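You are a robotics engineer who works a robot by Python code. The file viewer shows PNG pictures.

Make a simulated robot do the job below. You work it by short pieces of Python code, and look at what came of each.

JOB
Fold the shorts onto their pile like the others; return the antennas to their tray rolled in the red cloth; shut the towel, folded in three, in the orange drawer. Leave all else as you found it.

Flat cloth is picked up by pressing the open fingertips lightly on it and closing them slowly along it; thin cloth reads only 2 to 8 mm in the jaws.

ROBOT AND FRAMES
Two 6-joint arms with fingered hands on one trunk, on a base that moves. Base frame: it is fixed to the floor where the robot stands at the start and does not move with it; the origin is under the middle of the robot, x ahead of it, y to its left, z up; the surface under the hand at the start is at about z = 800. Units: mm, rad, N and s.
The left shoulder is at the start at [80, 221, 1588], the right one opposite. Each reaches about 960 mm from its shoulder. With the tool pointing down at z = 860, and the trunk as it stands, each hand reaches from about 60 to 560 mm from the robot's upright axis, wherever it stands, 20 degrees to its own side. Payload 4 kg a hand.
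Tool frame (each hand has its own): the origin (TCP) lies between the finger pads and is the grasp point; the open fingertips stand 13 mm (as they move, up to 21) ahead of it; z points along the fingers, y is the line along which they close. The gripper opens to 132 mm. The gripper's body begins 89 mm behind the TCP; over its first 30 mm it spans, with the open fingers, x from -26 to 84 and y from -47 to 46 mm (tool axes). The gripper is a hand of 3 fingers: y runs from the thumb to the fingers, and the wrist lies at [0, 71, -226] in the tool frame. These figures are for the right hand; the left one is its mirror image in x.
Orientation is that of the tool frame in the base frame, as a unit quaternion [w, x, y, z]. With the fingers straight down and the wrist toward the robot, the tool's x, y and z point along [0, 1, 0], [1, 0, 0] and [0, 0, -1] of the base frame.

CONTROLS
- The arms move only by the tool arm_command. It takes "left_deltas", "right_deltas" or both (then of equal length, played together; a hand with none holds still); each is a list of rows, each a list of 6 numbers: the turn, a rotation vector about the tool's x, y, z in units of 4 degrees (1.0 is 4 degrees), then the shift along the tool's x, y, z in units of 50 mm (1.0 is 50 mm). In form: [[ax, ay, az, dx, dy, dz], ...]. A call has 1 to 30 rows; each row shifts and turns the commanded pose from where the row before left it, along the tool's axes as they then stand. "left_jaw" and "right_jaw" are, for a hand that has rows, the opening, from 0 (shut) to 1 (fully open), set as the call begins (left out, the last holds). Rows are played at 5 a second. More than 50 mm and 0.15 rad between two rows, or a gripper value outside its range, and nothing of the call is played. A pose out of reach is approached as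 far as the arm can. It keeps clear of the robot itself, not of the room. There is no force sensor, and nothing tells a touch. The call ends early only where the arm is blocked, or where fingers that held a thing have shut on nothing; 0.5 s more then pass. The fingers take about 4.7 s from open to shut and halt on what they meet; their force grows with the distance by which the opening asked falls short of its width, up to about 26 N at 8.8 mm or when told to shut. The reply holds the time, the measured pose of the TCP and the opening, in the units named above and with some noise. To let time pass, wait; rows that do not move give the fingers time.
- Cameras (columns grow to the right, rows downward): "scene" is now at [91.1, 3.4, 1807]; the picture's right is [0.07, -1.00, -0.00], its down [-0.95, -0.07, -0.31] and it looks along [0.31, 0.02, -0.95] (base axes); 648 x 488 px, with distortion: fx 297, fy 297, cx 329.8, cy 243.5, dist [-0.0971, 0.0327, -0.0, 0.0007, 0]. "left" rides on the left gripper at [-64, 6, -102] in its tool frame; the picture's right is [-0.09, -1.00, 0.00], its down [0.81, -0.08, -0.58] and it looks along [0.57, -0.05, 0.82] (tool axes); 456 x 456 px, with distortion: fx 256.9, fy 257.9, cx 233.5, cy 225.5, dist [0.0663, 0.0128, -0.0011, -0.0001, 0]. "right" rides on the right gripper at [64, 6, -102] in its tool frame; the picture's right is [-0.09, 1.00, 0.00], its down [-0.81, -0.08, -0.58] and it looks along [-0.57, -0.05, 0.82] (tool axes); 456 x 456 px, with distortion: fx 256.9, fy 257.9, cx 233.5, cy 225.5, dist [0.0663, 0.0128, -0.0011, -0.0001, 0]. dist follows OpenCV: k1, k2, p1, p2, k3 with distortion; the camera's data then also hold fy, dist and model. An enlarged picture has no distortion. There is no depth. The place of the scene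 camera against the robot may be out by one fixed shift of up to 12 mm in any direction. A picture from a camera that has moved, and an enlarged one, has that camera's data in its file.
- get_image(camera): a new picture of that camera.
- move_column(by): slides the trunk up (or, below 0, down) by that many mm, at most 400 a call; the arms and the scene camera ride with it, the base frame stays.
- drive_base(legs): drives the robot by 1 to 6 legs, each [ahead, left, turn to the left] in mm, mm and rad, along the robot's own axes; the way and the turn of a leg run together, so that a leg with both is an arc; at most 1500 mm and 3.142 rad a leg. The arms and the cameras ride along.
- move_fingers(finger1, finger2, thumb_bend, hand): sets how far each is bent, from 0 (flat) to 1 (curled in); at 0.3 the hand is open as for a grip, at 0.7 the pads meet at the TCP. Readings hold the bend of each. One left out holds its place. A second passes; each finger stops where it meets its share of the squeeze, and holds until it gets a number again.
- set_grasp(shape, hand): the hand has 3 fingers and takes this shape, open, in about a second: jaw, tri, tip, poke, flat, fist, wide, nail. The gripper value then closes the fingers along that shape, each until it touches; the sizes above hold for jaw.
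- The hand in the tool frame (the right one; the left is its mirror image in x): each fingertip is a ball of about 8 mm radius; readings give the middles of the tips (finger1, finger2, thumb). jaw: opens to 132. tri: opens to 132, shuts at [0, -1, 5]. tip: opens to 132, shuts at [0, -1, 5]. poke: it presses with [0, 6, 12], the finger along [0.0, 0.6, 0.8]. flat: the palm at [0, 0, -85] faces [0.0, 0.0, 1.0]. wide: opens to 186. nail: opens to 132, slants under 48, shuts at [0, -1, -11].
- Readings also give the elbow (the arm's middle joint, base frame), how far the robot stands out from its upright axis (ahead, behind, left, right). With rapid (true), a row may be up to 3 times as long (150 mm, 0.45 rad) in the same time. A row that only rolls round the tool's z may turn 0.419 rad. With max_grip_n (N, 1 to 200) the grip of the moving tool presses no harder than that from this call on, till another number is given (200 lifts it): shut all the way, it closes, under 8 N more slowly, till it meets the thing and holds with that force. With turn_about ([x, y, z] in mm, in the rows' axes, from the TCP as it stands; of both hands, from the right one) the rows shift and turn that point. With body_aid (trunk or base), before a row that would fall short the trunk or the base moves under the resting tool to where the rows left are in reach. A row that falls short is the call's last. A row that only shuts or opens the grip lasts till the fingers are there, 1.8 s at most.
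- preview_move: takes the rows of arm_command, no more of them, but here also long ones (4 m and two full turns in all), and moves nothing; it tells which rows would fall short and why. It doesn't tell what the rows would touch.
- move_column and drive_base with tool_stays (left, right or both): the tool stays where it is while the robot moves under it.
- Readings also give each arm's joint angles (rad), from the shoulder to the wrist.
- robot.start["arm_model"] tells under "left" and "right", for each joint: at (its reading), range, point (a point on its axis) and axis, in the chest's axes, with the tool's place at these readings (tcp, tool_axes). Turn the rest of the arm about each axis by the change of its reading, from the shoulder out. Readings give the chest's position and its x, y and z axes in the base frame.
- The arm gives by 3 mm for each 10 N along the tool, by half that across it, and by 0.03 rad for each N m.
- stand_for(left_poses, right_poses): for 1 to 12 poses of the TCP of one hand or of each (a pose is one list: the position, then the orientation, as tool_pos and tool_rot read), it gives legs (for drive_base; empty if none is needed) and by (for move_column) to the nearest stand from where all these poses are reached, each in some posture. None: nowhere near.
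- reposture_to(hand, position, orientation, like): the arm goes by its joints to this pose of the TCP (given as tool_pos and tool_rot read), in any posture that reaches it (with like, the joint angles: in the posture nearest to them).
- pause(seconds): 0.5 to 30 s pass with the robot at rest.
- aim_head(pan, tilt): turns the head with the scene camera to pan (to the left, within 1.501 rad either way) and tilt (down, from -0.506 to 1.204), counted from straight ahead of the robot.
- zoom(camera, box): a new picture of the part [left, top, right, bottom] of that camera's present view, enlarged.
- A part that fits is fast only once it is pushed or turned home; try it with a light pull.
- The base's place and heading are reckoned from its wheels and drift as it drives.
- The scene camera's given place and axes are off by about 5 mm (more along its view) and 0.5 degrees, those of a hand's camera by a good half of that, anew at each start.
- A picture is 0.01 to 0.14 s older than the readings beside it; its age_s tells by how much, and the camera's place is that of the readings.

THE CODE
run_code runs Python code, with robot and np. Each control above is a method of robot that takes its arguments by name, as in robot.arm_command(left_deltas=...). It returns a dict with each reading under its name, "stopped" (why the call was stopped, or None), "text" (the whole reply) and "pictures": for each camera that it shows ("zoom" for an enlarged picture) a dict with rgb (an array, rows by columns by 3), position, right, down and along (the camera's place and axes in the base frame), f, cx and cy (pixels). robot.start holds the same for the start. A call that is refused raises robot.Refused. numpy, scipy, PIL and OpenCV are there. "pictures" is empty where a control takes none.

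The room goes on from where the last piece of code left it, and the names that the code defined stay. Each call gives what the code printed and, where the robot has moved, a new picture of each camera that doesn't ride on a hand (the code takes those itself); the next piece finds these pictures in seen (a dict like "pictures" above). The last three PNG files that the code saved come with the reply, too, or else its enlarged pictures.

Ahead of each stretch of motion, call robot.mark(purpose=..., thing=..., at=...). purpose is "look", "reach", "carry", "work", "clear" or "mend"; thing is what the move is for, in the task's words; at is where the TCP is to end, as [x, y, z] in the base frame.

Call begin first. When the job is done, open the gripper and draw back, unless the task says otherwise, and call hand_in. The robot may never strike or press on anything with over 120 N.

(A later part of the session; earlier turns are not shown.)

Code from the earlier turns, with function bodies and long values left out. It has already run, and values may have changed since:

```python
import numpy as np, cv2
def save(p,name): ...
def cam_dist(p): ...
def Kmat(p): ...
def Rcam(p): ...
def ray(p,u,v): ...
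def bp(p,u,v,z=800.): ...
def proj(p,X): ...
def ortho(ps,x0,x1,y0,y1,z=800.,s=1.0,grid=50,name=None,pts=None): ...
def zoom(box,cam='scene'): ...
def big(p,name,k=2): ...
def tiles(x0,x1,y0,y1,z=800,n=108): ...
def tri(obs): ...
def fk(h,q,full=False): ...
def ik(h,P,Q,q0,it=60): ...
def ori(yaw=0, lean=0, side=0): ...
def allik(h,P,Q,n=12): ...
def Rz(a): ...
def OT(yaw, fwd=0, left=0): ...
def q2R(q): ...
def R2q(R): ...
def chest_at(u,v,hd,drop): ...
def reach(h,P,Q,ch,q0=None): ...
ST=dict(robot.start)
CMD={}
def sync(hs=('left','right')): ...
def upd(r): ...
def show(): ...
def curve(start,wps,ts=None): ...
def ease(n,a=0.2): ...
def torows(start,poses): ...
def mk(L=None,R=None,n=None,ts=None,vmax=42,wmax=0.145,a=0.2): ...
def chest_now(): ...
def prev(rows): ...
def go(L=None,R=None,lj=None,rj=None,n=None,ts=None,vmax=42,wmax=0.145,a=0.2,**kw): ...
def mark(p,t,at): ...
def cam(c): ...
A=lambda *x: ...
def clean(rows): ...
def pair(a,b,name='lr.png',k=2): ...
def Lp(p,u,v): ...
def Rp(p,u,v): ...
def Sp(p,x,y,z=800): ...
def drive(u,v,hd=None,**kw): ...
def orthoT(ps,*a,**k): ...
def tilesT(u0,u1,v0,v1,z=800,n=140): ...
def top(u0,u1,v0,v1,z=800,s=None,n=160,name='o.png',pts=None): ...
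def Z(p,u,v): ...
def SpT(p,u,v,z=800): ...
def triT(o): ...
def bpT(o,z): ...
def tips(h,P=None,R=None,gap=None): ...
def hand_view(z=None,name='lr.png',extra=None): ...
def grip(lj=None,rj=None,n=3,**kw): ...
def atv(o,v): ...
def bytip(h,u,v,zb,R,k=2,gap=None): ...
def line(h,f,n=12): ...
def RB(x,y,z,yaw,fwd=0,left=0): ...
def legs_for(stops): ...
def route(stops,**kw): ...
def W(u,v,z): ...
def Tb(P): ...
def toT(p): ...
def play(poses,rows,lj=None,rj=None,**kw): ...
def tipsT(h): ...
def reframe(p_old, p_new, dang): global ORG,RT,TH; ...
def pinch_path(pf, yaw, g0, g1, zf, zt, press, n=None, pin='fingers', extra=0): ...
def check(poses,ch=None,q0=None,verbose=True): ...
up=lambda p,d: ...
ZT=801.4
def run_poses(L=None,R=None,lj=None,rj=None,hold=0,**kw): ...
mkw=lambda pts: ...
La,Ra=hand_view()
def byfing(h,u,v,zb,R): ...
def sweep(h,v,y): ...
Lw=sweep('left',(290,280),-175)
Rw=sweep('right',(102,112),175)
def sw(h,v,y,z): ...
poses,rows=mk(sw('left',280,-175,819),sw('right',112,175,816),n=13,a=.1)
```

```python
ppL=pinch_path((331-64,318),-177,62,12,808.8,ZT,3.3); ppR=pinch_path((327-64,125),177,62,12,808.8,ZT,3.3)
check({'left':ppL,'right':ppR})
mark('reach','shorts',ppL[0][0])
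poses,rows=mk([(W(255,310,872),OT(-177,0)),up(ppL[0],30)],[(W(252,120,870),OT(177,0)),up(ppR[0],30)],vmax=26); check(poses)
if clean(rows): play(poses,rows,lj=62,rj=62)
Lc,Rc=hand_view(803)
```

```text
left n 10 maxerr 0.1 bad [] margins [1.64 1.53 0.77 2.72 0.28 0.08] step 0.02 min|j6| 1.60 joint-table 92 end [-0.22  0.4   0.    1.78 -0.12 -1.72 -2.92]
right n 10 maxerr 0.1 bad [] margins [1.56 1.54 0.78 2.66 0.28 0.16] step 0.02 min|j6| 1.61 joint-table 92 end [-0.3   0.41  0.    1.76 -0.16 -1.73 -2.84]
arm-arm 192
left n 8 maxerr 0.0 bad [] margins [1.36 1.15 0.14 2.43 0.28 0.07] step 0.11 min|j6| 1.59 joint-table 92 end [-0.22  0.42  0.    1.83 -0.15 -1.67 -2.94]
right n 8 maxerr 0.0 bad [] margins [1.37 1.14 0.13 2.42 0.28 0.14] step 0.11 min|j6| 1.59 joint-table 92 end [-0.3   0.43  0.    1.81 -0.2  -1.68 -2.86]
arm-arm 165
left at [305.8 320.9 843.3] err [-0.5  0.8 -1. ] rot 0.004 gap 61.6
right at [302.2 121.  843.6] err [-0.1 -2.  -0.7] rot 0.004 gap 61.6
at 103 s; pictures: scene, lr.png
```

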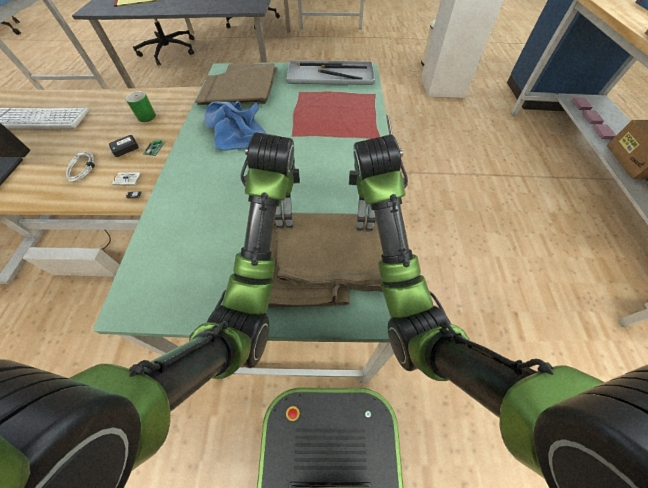

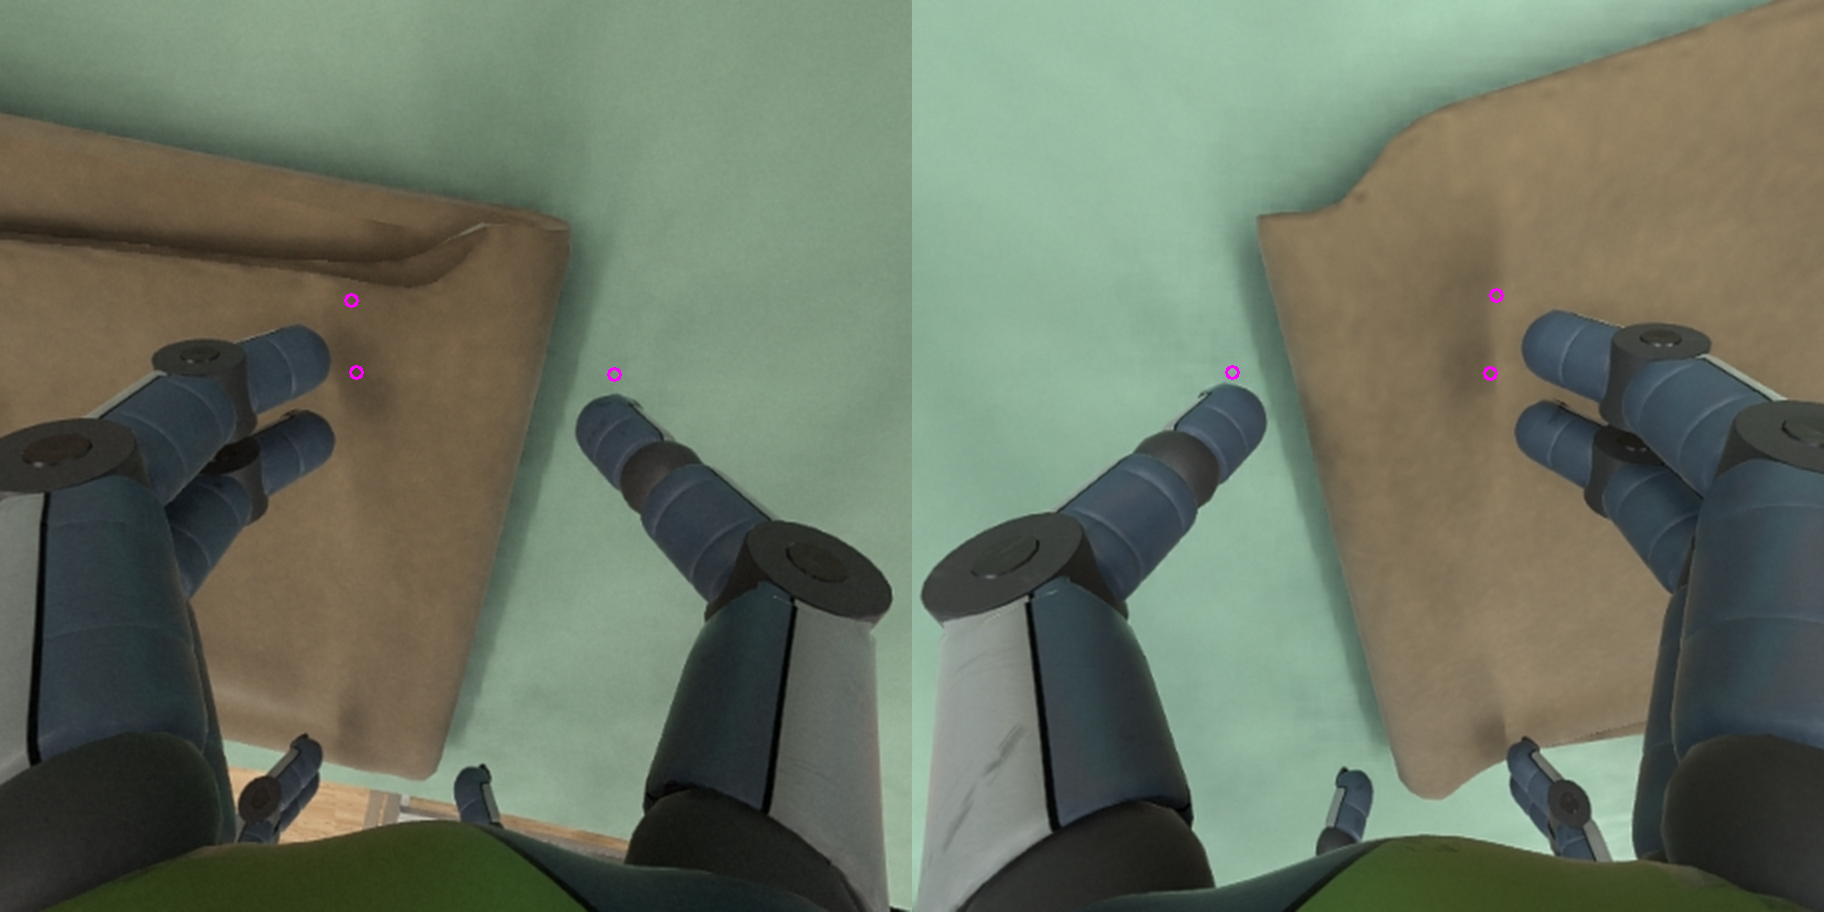

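```python
eL=bpT(Lp(Lc,538,375),815); eR=bpT(Rp(Rc,1296,375),812); print(eL,eR)
ppL=pinch_path((eL[0]-62,315),-177,62,12,808.8,ZT,3.3); ppR=pinch_path((eR[0]-62,125),177,62,12,808.8,ZT,3.3)
go([up(ppL[0],12),ppL[0]],[up(ppR[0],12),ppR[0]],n=5,ts=[.55,1])
print(tipsT('left'),tipsT('right'))
a,b=hand_view(name='lr0.png')
run_poses(ppL[1:],ppR[1:],0,0,hold=4)
print(tipsT('left'),tipsT('right'))
_=hand_view()
```

```text
[322.  324.1 815. ] [322.4 119.4 812. ]
left at [298.7 318.  817.8] err [-0.5  0.9  3.5] rot 0.007 gap 61.3
right at [299.9 121.2 817.7] err [ 0.2 -1.7  3.4] rot 0.008 gap 61.3
[[258.9 327.7 817.1]
 [260.6 305.1 816.4]
 [337.8 320.4 809.4]] [[260.  111.2 815.7]
 [262.1 135.5 816.4]
 [338.5 119.  809.9]]
left at [275.6 316.3 822.3] err [0.8 0.5 7.2] rot 0.027 gap 26.0
right at [274.5 123.3 819.3] err [-0.7 -1.   4.2] rot 0.008 gap 21.0
[[269.4 327.7 818. ]
 [270.3 303.1 817.2]
 [315.2 319.  810.2]] [[267.6 111.8 816.5]
 [267.4 135.6 818.1]
 [296.9 121.9 813.2]]
at 109 s; pictures: scene, lr0.png, lr.png
```

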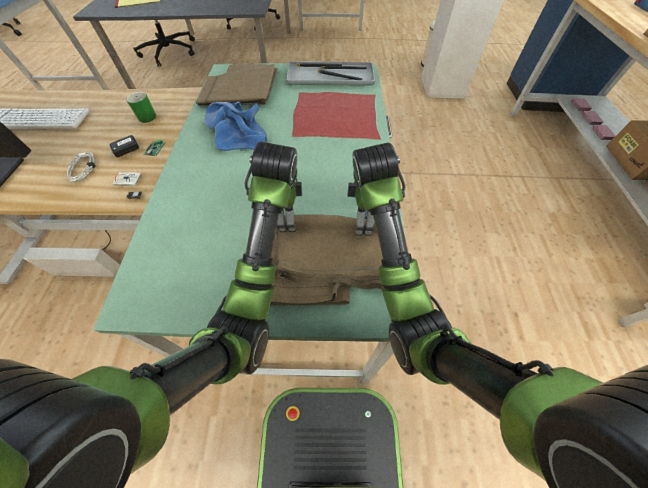

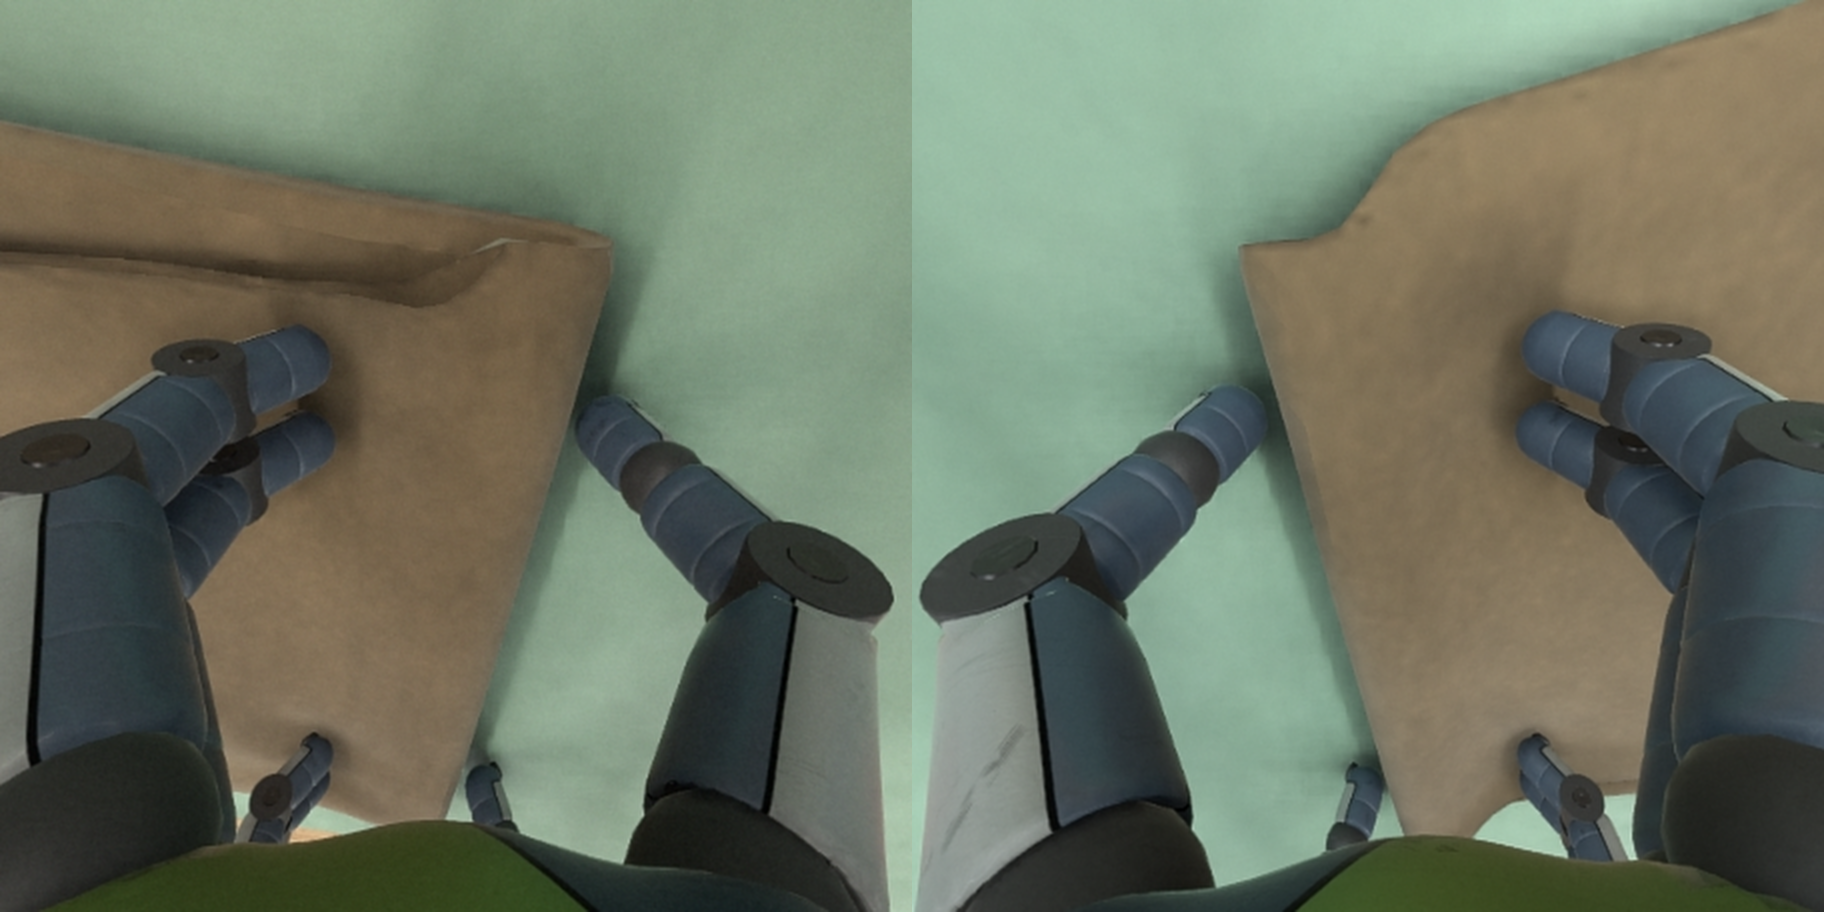

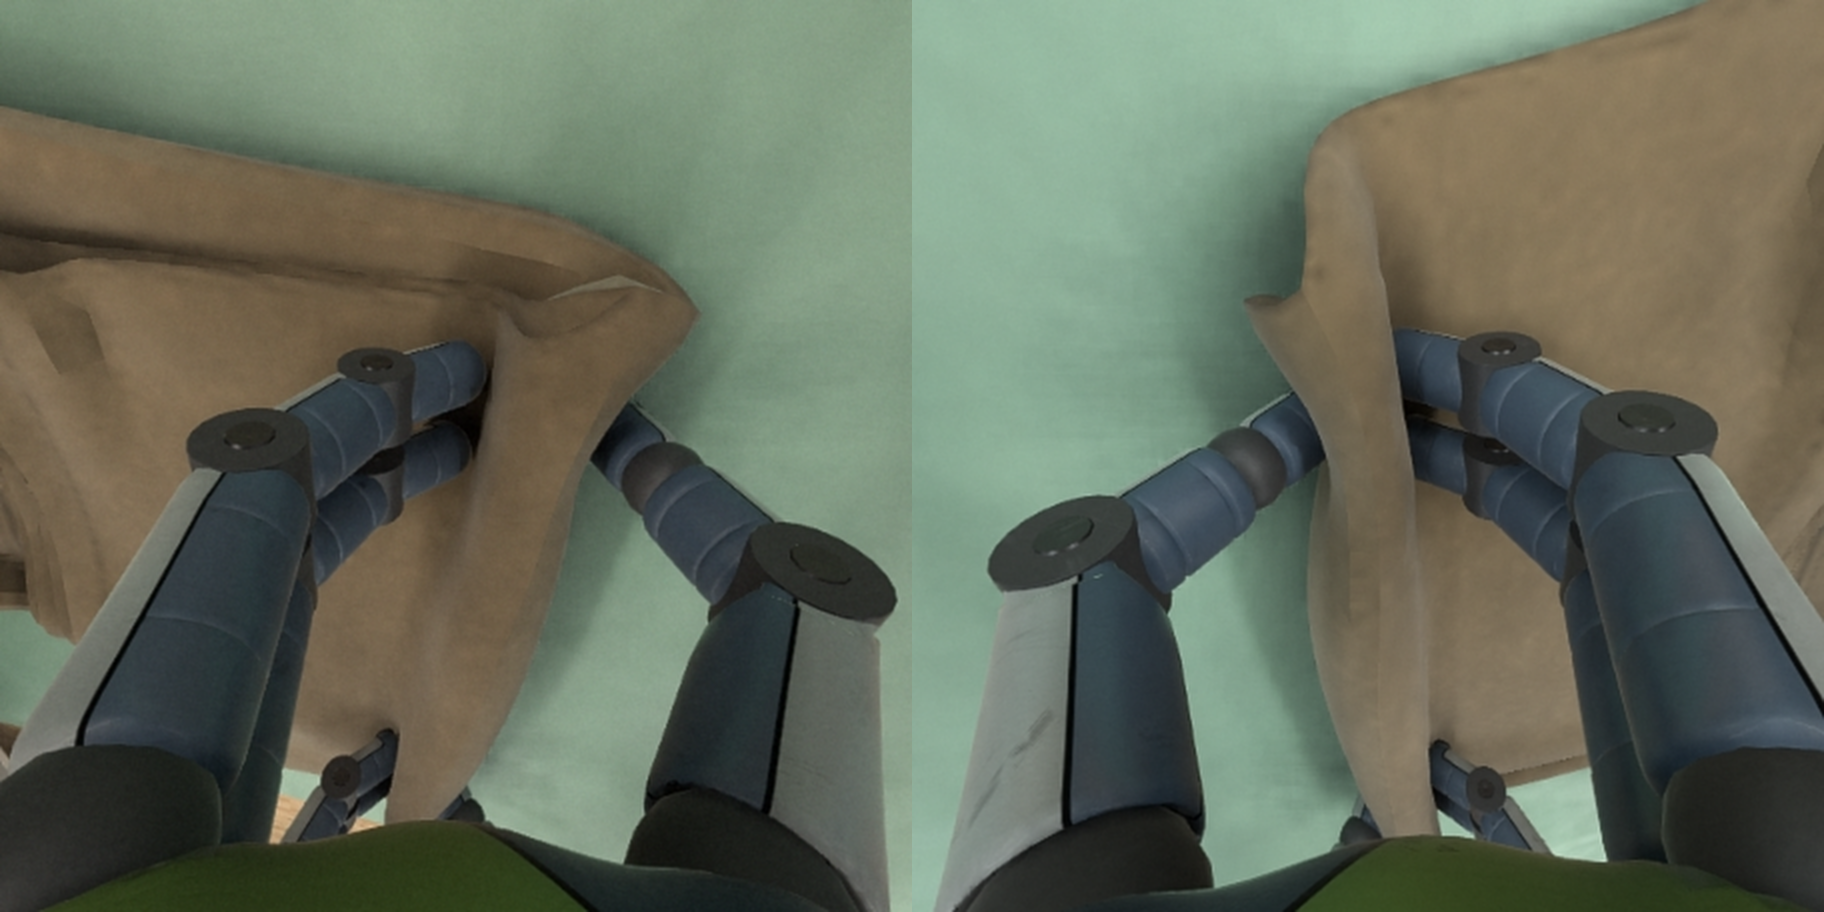

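```python
mark('carry','shorts',W(330,220,1080))
pl,pr=CMD['left'],CMD['right']
run_poses([up(pl,d) for d in(3,5,6,6.5,7,7.5)],[up(pr,d) for d in(1.5,2.5,3,3.5,4,4.5)],0,0)
print(tipsT('left'),tipsT('right'))
_=hand_view()
```

```text
left at [273.9 316.  823. ] err [-0.8  0.2  0.4] rot 0.004 gap 16.0
right at [275.  123.4 821.1] err [-0.2 -0.9  1.5] rot 0.003 gap 17.4
[[276.6 328.6 818.7]
 [277.3 303.8 819.3]
 [300.4 317.1 814.7]] [[268.5 110.9 818.2]
 [269.8 135.1 818.5]
 [294.7 122.4 816. ]]
at 110 s; pictures: scene, lr.png
```

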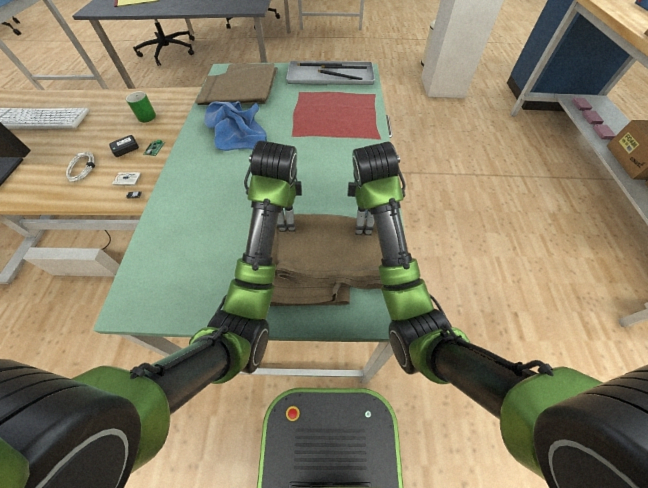

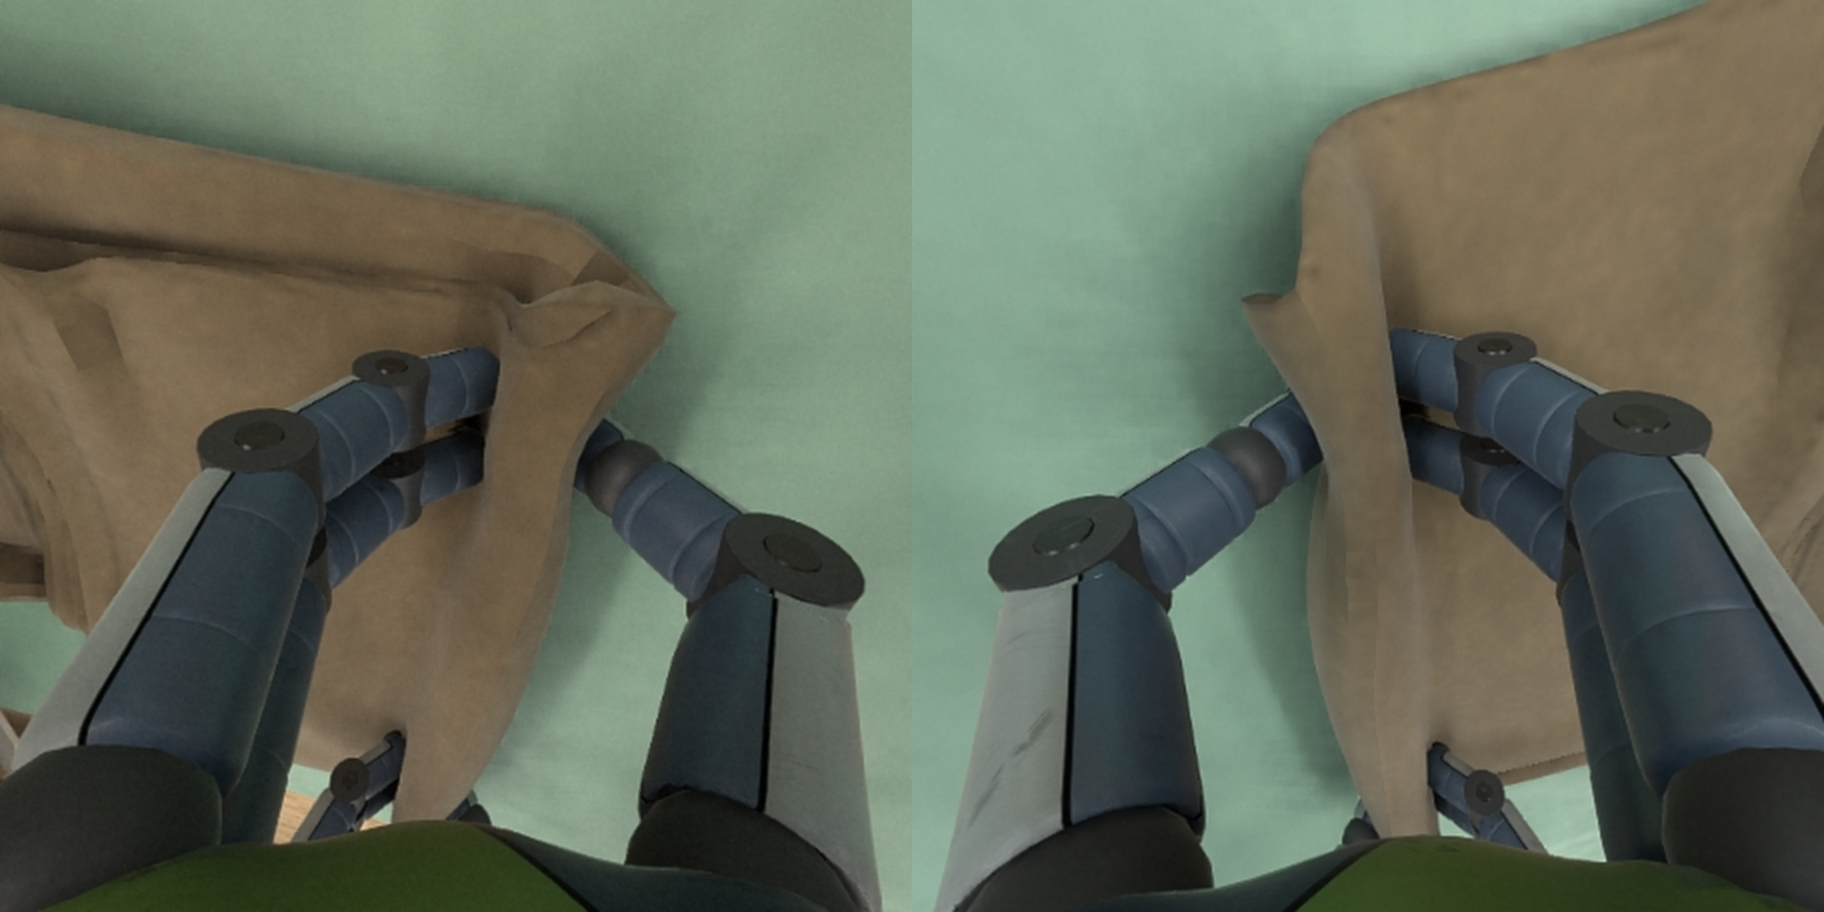

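```python
mk2=lambda pts,vs=(316,124),ys=(-175,175):[[(W(u,v,z),OT(y,f)) for u,z,f in pts] for v,y in zip(vs,ys)]
poses,rows=mk(*mk2([(280,880,-4),(315,970,8),(350,1035,18)]),vmax=22); check(poses)
if clean(rows):
    play(poses,rows)
    a,b=hand_view(name='lr0.png')
    if min(ST['left_finger_gap'],ST['right_finger_gap'])>5:
        upd(robot.move_column(by=100)); sync(); show()
_=hand_view(); big(zoom([230,110,430,330]),'z.png')
```

```text
left n 13 maxerr 0.1 bad [] margins [1.6  1.54 0.5  2.59 0.22 0.03] step 0.06 min|j6| 1.70 joint-table 92 end [-0.26  0.63  0.    2.06 -0.27 -1.7  -2.97]
right n 13 maxerr 0.1 bad [] margins [1.52 1.52 0.53 2.51 0.22 0.08] step 0.05 min|j6| 1.69 joint-table 93 end [-0.34  0.64  0.    2.03 -0.35 -1.69 -2.92]
arm-arm 180
left at [ 349.8  315.5 1034.1] err [-0.2 -0.5 -0.9] rot 0.006 gap 15.1
right at [ 350.5  122.3 1034.1] err [ 0.5 -1.7 -0.9] rot 0.008 gap 14.0
left T [ 350.6  315.7 1132.3] y [-0.95 -0.08 -0.3 ] z [ 0.31 -0.   -0.95] gap 15.1 q [-0.26  0.62  0.    2.08 -0.27 -1.71 -2.98] tips [[-12.1, -3.7, 3.0], [11.5, -4.5, 2.4], [0.2, -27.7, 2.0]]
right T [ 350.5  123.  1133.4] y [-0.95  0.08 -0.3 ] z [ 0.3   0.   -0.95] gap 14.0 q [-0.34  0.63  0.    2.05 -0.35 -1.7  -2.93] tips [[12.3, 1.9, 4.6], [-12.2, 3.1, 4.3], [-0.4, -19.8, 1.3]]
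base T [-284.  197.] hd 0.5 chest z 1318.0 t 117.5 stopped None
at 119 s; pictures: scene, lr0.png, lr.png, z.png
```

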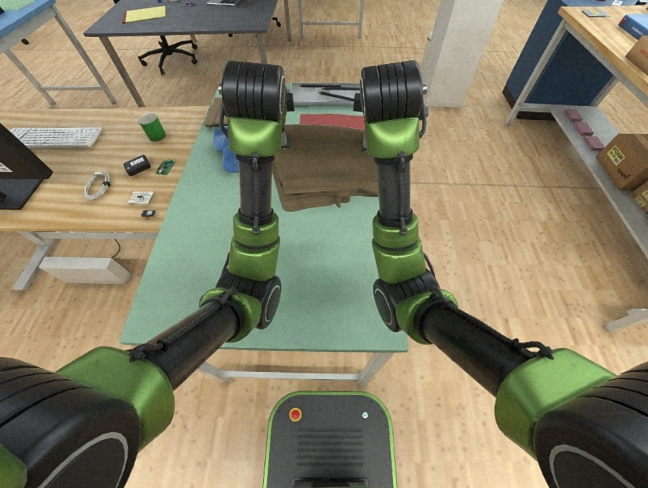

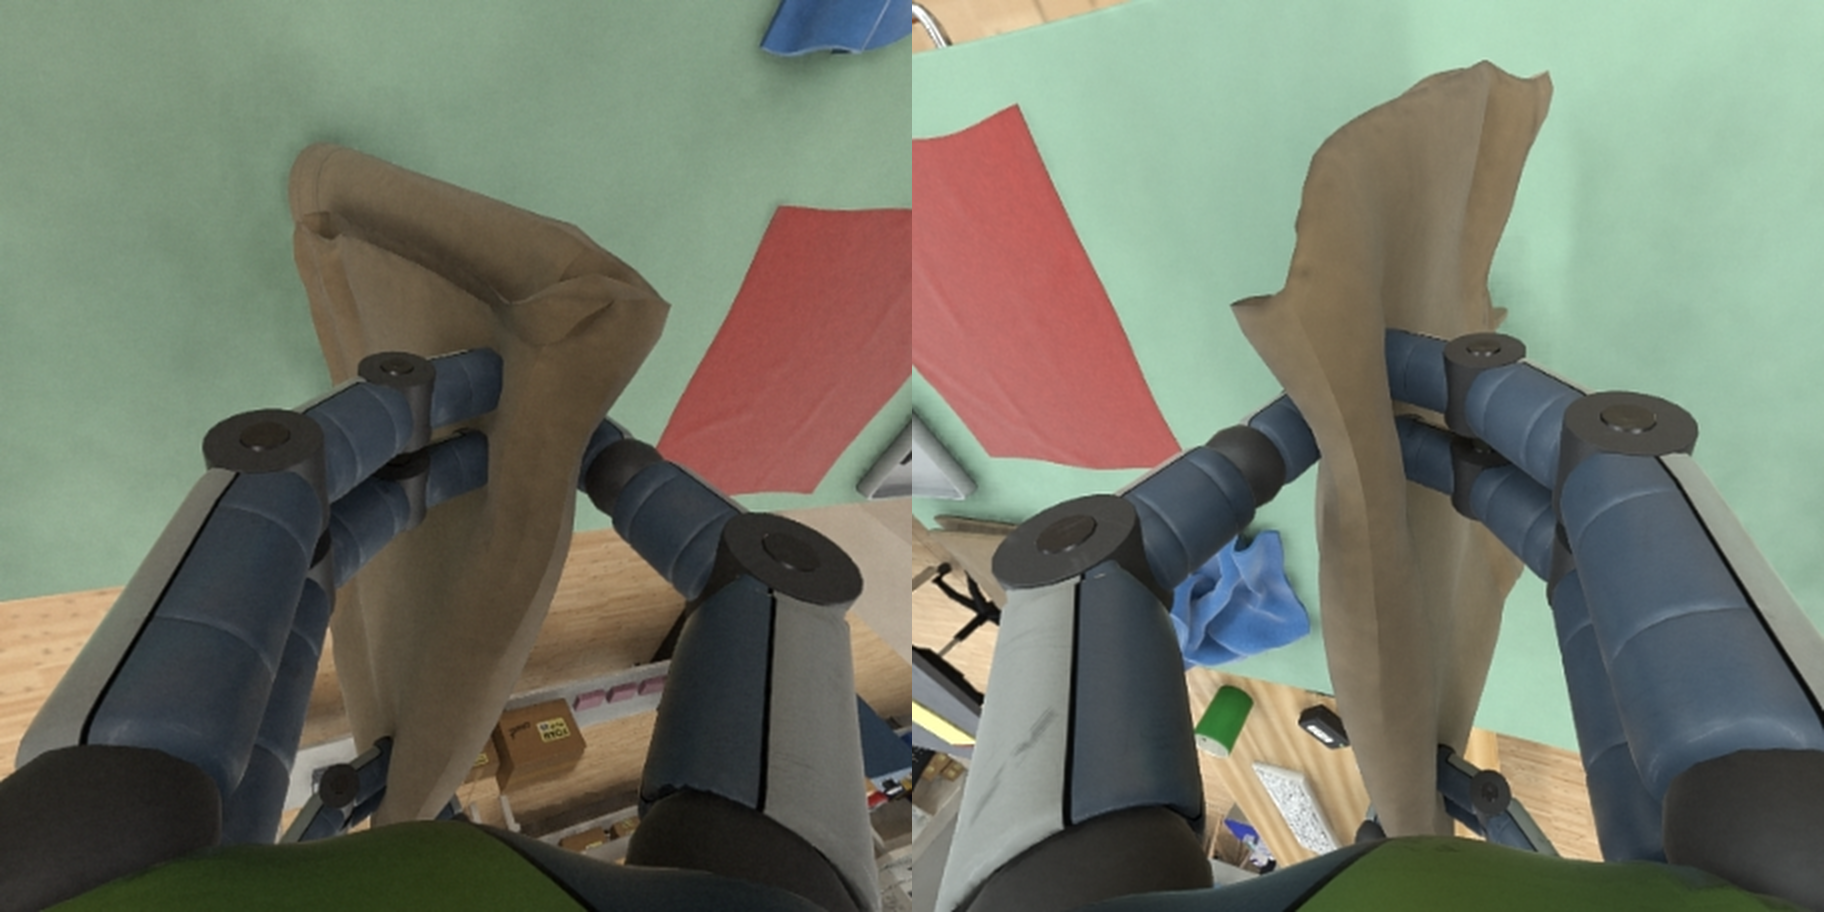

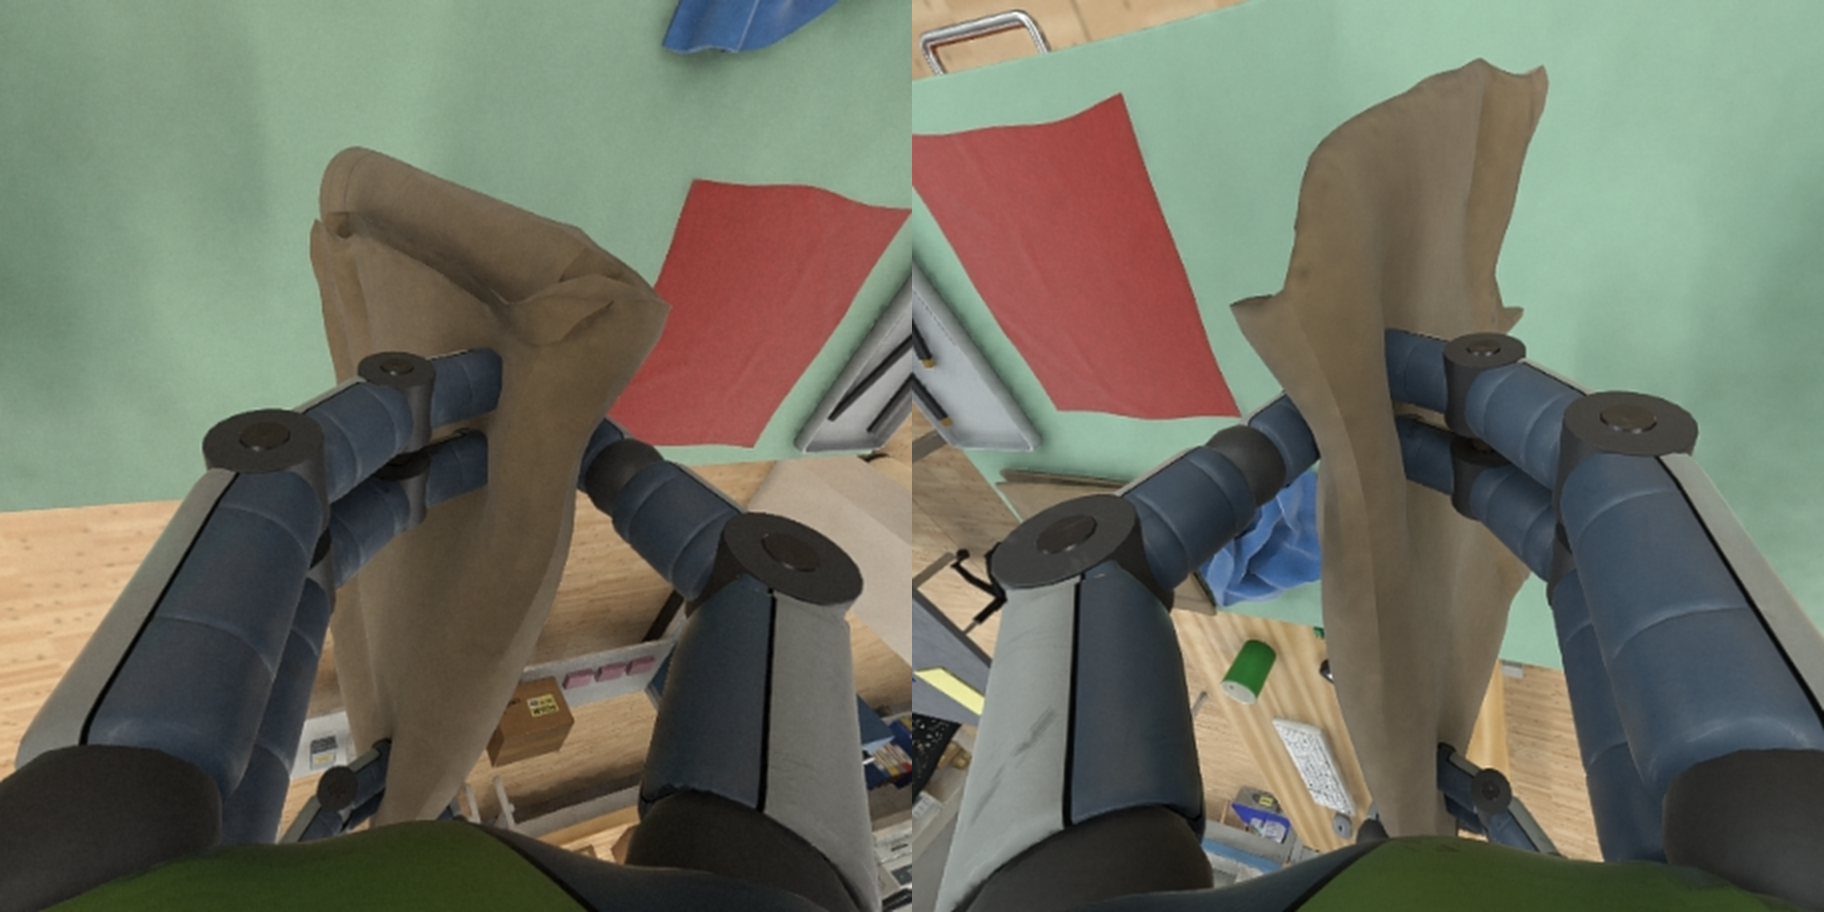

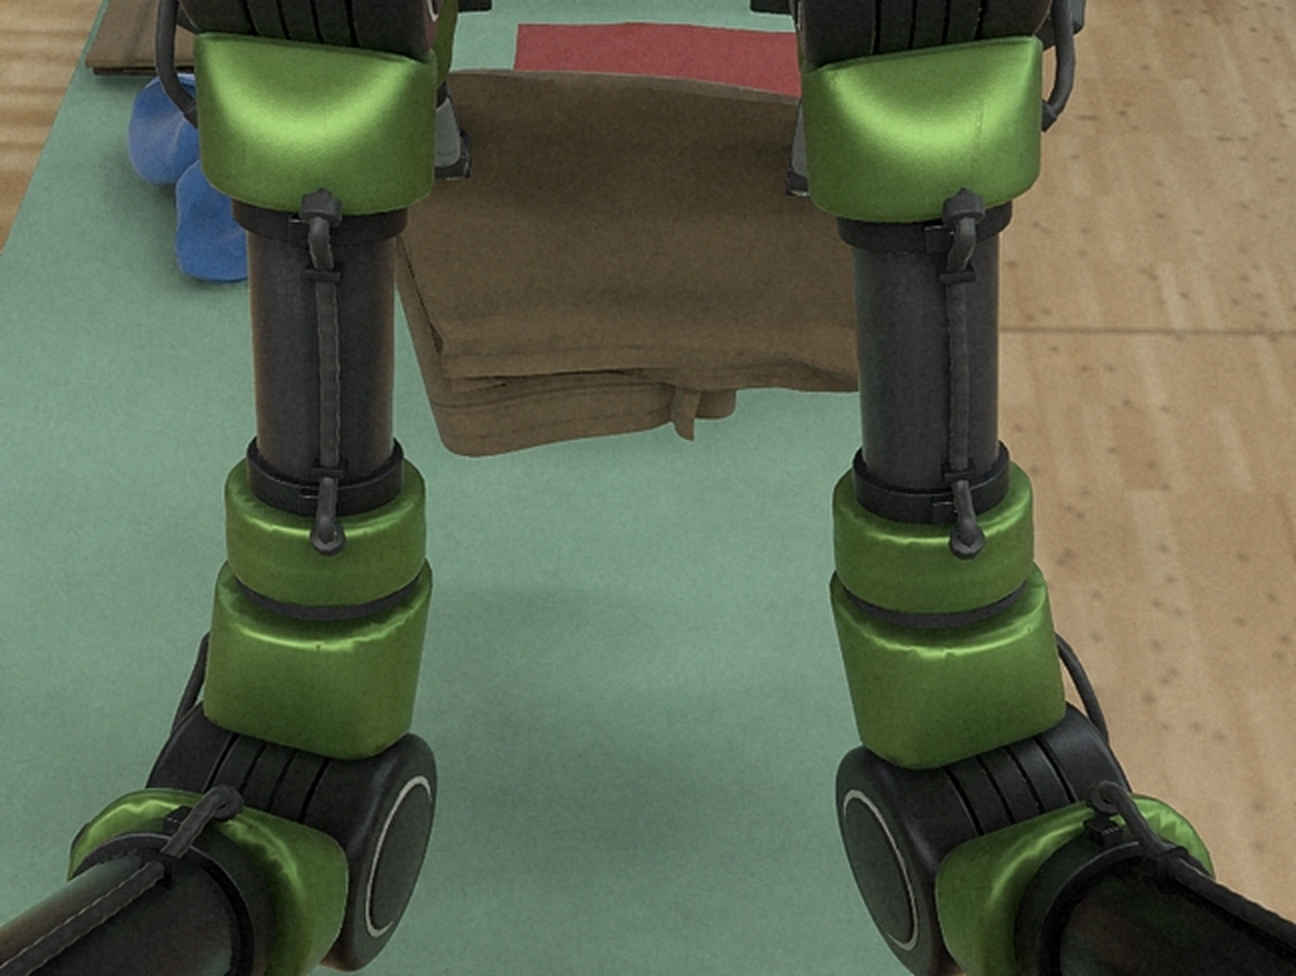

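```python
reframe((0,0),(0,0),90); show()
def laypath(v,y,side,u1=715,u0=462,top=832,Lh=228):
    return [(W(u1-8,v,top+Lh+25),OT(y,33,side)),(W(u1-12,v,top+Lh-8),OT(y,33,side)),(W((u1+u0)/2-20,v,top+Lh/2+15),OT(y,38,side)),(W(u0,v,top+38),OT(y,45,side))]
qn={h:np.array(ST[h+'_joint angles']) for h in('left','right')}
for st in [(-195,-870,0,269),(-195,-880,4,269)]:
  for yR,side in((175,0),(168,0),(175,8),(175,-8),(172,-12)):
    ch=chest_at(*st); print(st,yR,side); sv=dict(CMD)
    CMD['right']=(W(st[0]+634,st[1]-74,1133),OT(175+st[2],18)); CMD['left']=(W(st[0]+634,st[1]+119,1133),OT(-175+st[2],18))
    p2,r2=mk(laypath(-907,-175,0) if side==0 and yR==175 else None,laypath(-1099,yR,side),vmax=22); check(p2,ch,qn); CMD.update(sv)
```

```text
left T [ 315.7 -350.6 1132.3] y [-0.08  0.95 -0.3 ] z [-0.   -0.31 -0.95] gap 15.1 q [-0.26  0.62  0.    2.08 -0.27 -1.71 -2.98] tips [[-12.1, -3.7, 3.0], [11.5, -4.5, 2.4], [0.2, -27.7, 2.0]]
right T [ 123.  -350.5 1133.4] y [ 0.08  0.95 -0.3 ] z [ 0.   -0.3  -0.95] gap 14.0 q [-0.34  0.63  0.    2.05 -0.35 -1.7  -2.93] tips [[12.3, 1.9, 4.6], [-12.2, 3.1, 4.3], [-0.4, -19.8, 1.3]]
base T [197. 284.] hd -89.5 chest z 1318.0 t 117.5 stopped None
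(-195, -870, 0, 269) 175 0
left n 52 maxerr 0.1 bad [] margins [1.24 1.06 0.5  1.64 0.31 0.03] step 0.08 min|j6| 0.68 joint-table 159 end [-0.62  0.18  0.    1.57 -1.23 -0.73 -1.89]
right n 52 maxerr 5.3 bad [17, 18, 19, 20, 21, 22] margins [1.52 1.11 0.54 2.51 0.33 0.  ] step 0.06 min|j6| 0.31 joint-table 154 end [-0.   -0.04  0.    1.83 -0.19 -0.31 -2.9 ]
arm-arm 180
(-195, -870, 0, 269) 168 0
right n 52 maxerr 0.1 bad [] margins [1.52 1.11 0.54 2.39 0.33 0.08] step 0.06 min|j6| 0.36 joint-table 154 end [-0.02 -0.04  0.    1.83 -0.47 -0.36 -2.53]
(-195, -870, 0, 269) 175 8
right n 52 maxerr 0.1 bad [] margins [1.52 1.11 0.54 2.51 0.33 0.03] step 0.06 min|j6| 0.31 joint-table 154 end [ 0.04 -0.04  0.    1.83 -0.01 -0.31 -2.93]
(-195, -870, 0, 269) 175 -8
right n 52 maxerr 20.1 bad [11, 12, 13, 14, 15, 16] margins [1.52 1.11 0.54 2.5  0.33 0.  ] step 0.06 min|j6| 0.31 joint-table 154 end [-0.04 -0.04  0.    1.82 -0.37 -0.31 -2.86]
(-195, -870, 0, 269) 172 -12
right n 52 maxerr 7.9 bad [12, 13, 14, 15, 16, 17] margins [1.52 1.11 0.54 2.28 0.33 0.  ] step 0.06 min|j6| 0.33 joint-table 154 end [-0.07 -0.04  0.    1.82 -0.58 -0.33 -2.68]
(-195, -880, 4, 269) 175 0
left n 52 maxerr 0.1 bad [] margins [1.2  0.99 0.56 1.64 0.34 0.1 ] step 0.09 min|j6| 0.62 joint-table 163 end [-0.67  0.21  0.    1.53 -1.22 -0.7  -1.89]
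right n 52 maxerr 11.3 bad [7, 8, 9, 10, 11, 12] margins [1.6  1.07 0.48 2.56 0.3  0.  ] step 0.06 min|j6| 0.32 joint-table 151 end [ 0.06 -0.08  0.    1.87 -0.22 -0.32 -2.87]
arm-arm 180
(-195, -880, 4, 269) 168 0
right n 52 maxerr 0.1 bad [] margins [1.6  1.07 0.48 2.37 0.3  0.02] step 0.06 min|j6| 0.36 joint-table 151 end [ 0.03 -0.08  0.    1.87 -0.5  -0.36 -2.51]
(-195, -880, 4, 269) 175 8
right n 52 maxerr 0.1 bad [] margins [1.6  1.07 0.48 2.56 0.3  0.01] step 0.06 min|j6| 0.32 joint-table 151 end [ 0.1  -0.08  0.    1.87 -0.03 -0.32 -2.91]
(-195, -880, 4, 269) 175 -8
right n 52 maxerr 26.1 bad [5, 6, 7, 8, 9, 10] margins [1.6  1.07 0.48 2.46 0.3  0.  ] step 0.06 min|j6| 0.32 joint-table 151 end [ 0.01 -0.08  0.    1.87 -0.4  -0.32 -2.83]
(-195, -880, 4, 269) 172 -12
right n 52 maxerr 19.3 bad [5, 6, 7, 8, 9, 10] margins [1.6  1.07 0.48 2.25 0.3  0.  ] step 0.06 min|j6| 0.34 joint-table 151 end [-0.02 -0.08  0.    1.86 -0.61 -0.34 -2.65]
at 119 s; pictures: none, as the robot has not moved
```

```python
mark('carry','shorts',W(462,-1003,870))
route([(-140,365,-50),(-410,-90,0),(-385,-840,0)]); show()
S10=cam('scene'); _=hand_view()
T10=top(-100,800,-1300,-200,z=800,name='o1.png')
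```

```text
[[-1.9600e+02 -2.9410e+02  6.9000e-01]
 [-5.4110e+01 -5.4356e+02  8.7000e-01]
 [ 2.5000e+01 -7.5000e+02  0.0000e+00]]
base T [-348. -844.] hd 0.9
left T [ 281.5 -721.1 1133.4] y [-0.95 -0.09 -0.3 ] z [ 0.31  0.   -0.95] gap 14.3 q [-0.26  0.62  0.    2.08 -0.27 -1.71 -2.98] tips [[-12.1, -3.7, 3.0], [11.6, -3.7, 3.2], [0.2, -27.7, 2.0]]
right T [ 283.1 -913.9 1134. ] y [-0.95  0.08 -0.31] z [ 0.31  0.01 -0.95] gap 13.2 q [-0.35  0.63  0.    2.05 -0.35 -1.7  -2.93] tips [[12.3, 1.9, 4.6], [-12.2, 3.1, 4.3], [0.2, -19.2, 0.8]]
base T [-348. -844.] hd 0.9 chest z 1318.0 t 127.9 stopped None
at 130 s; pictures: scene, lr.png, o1.png
```

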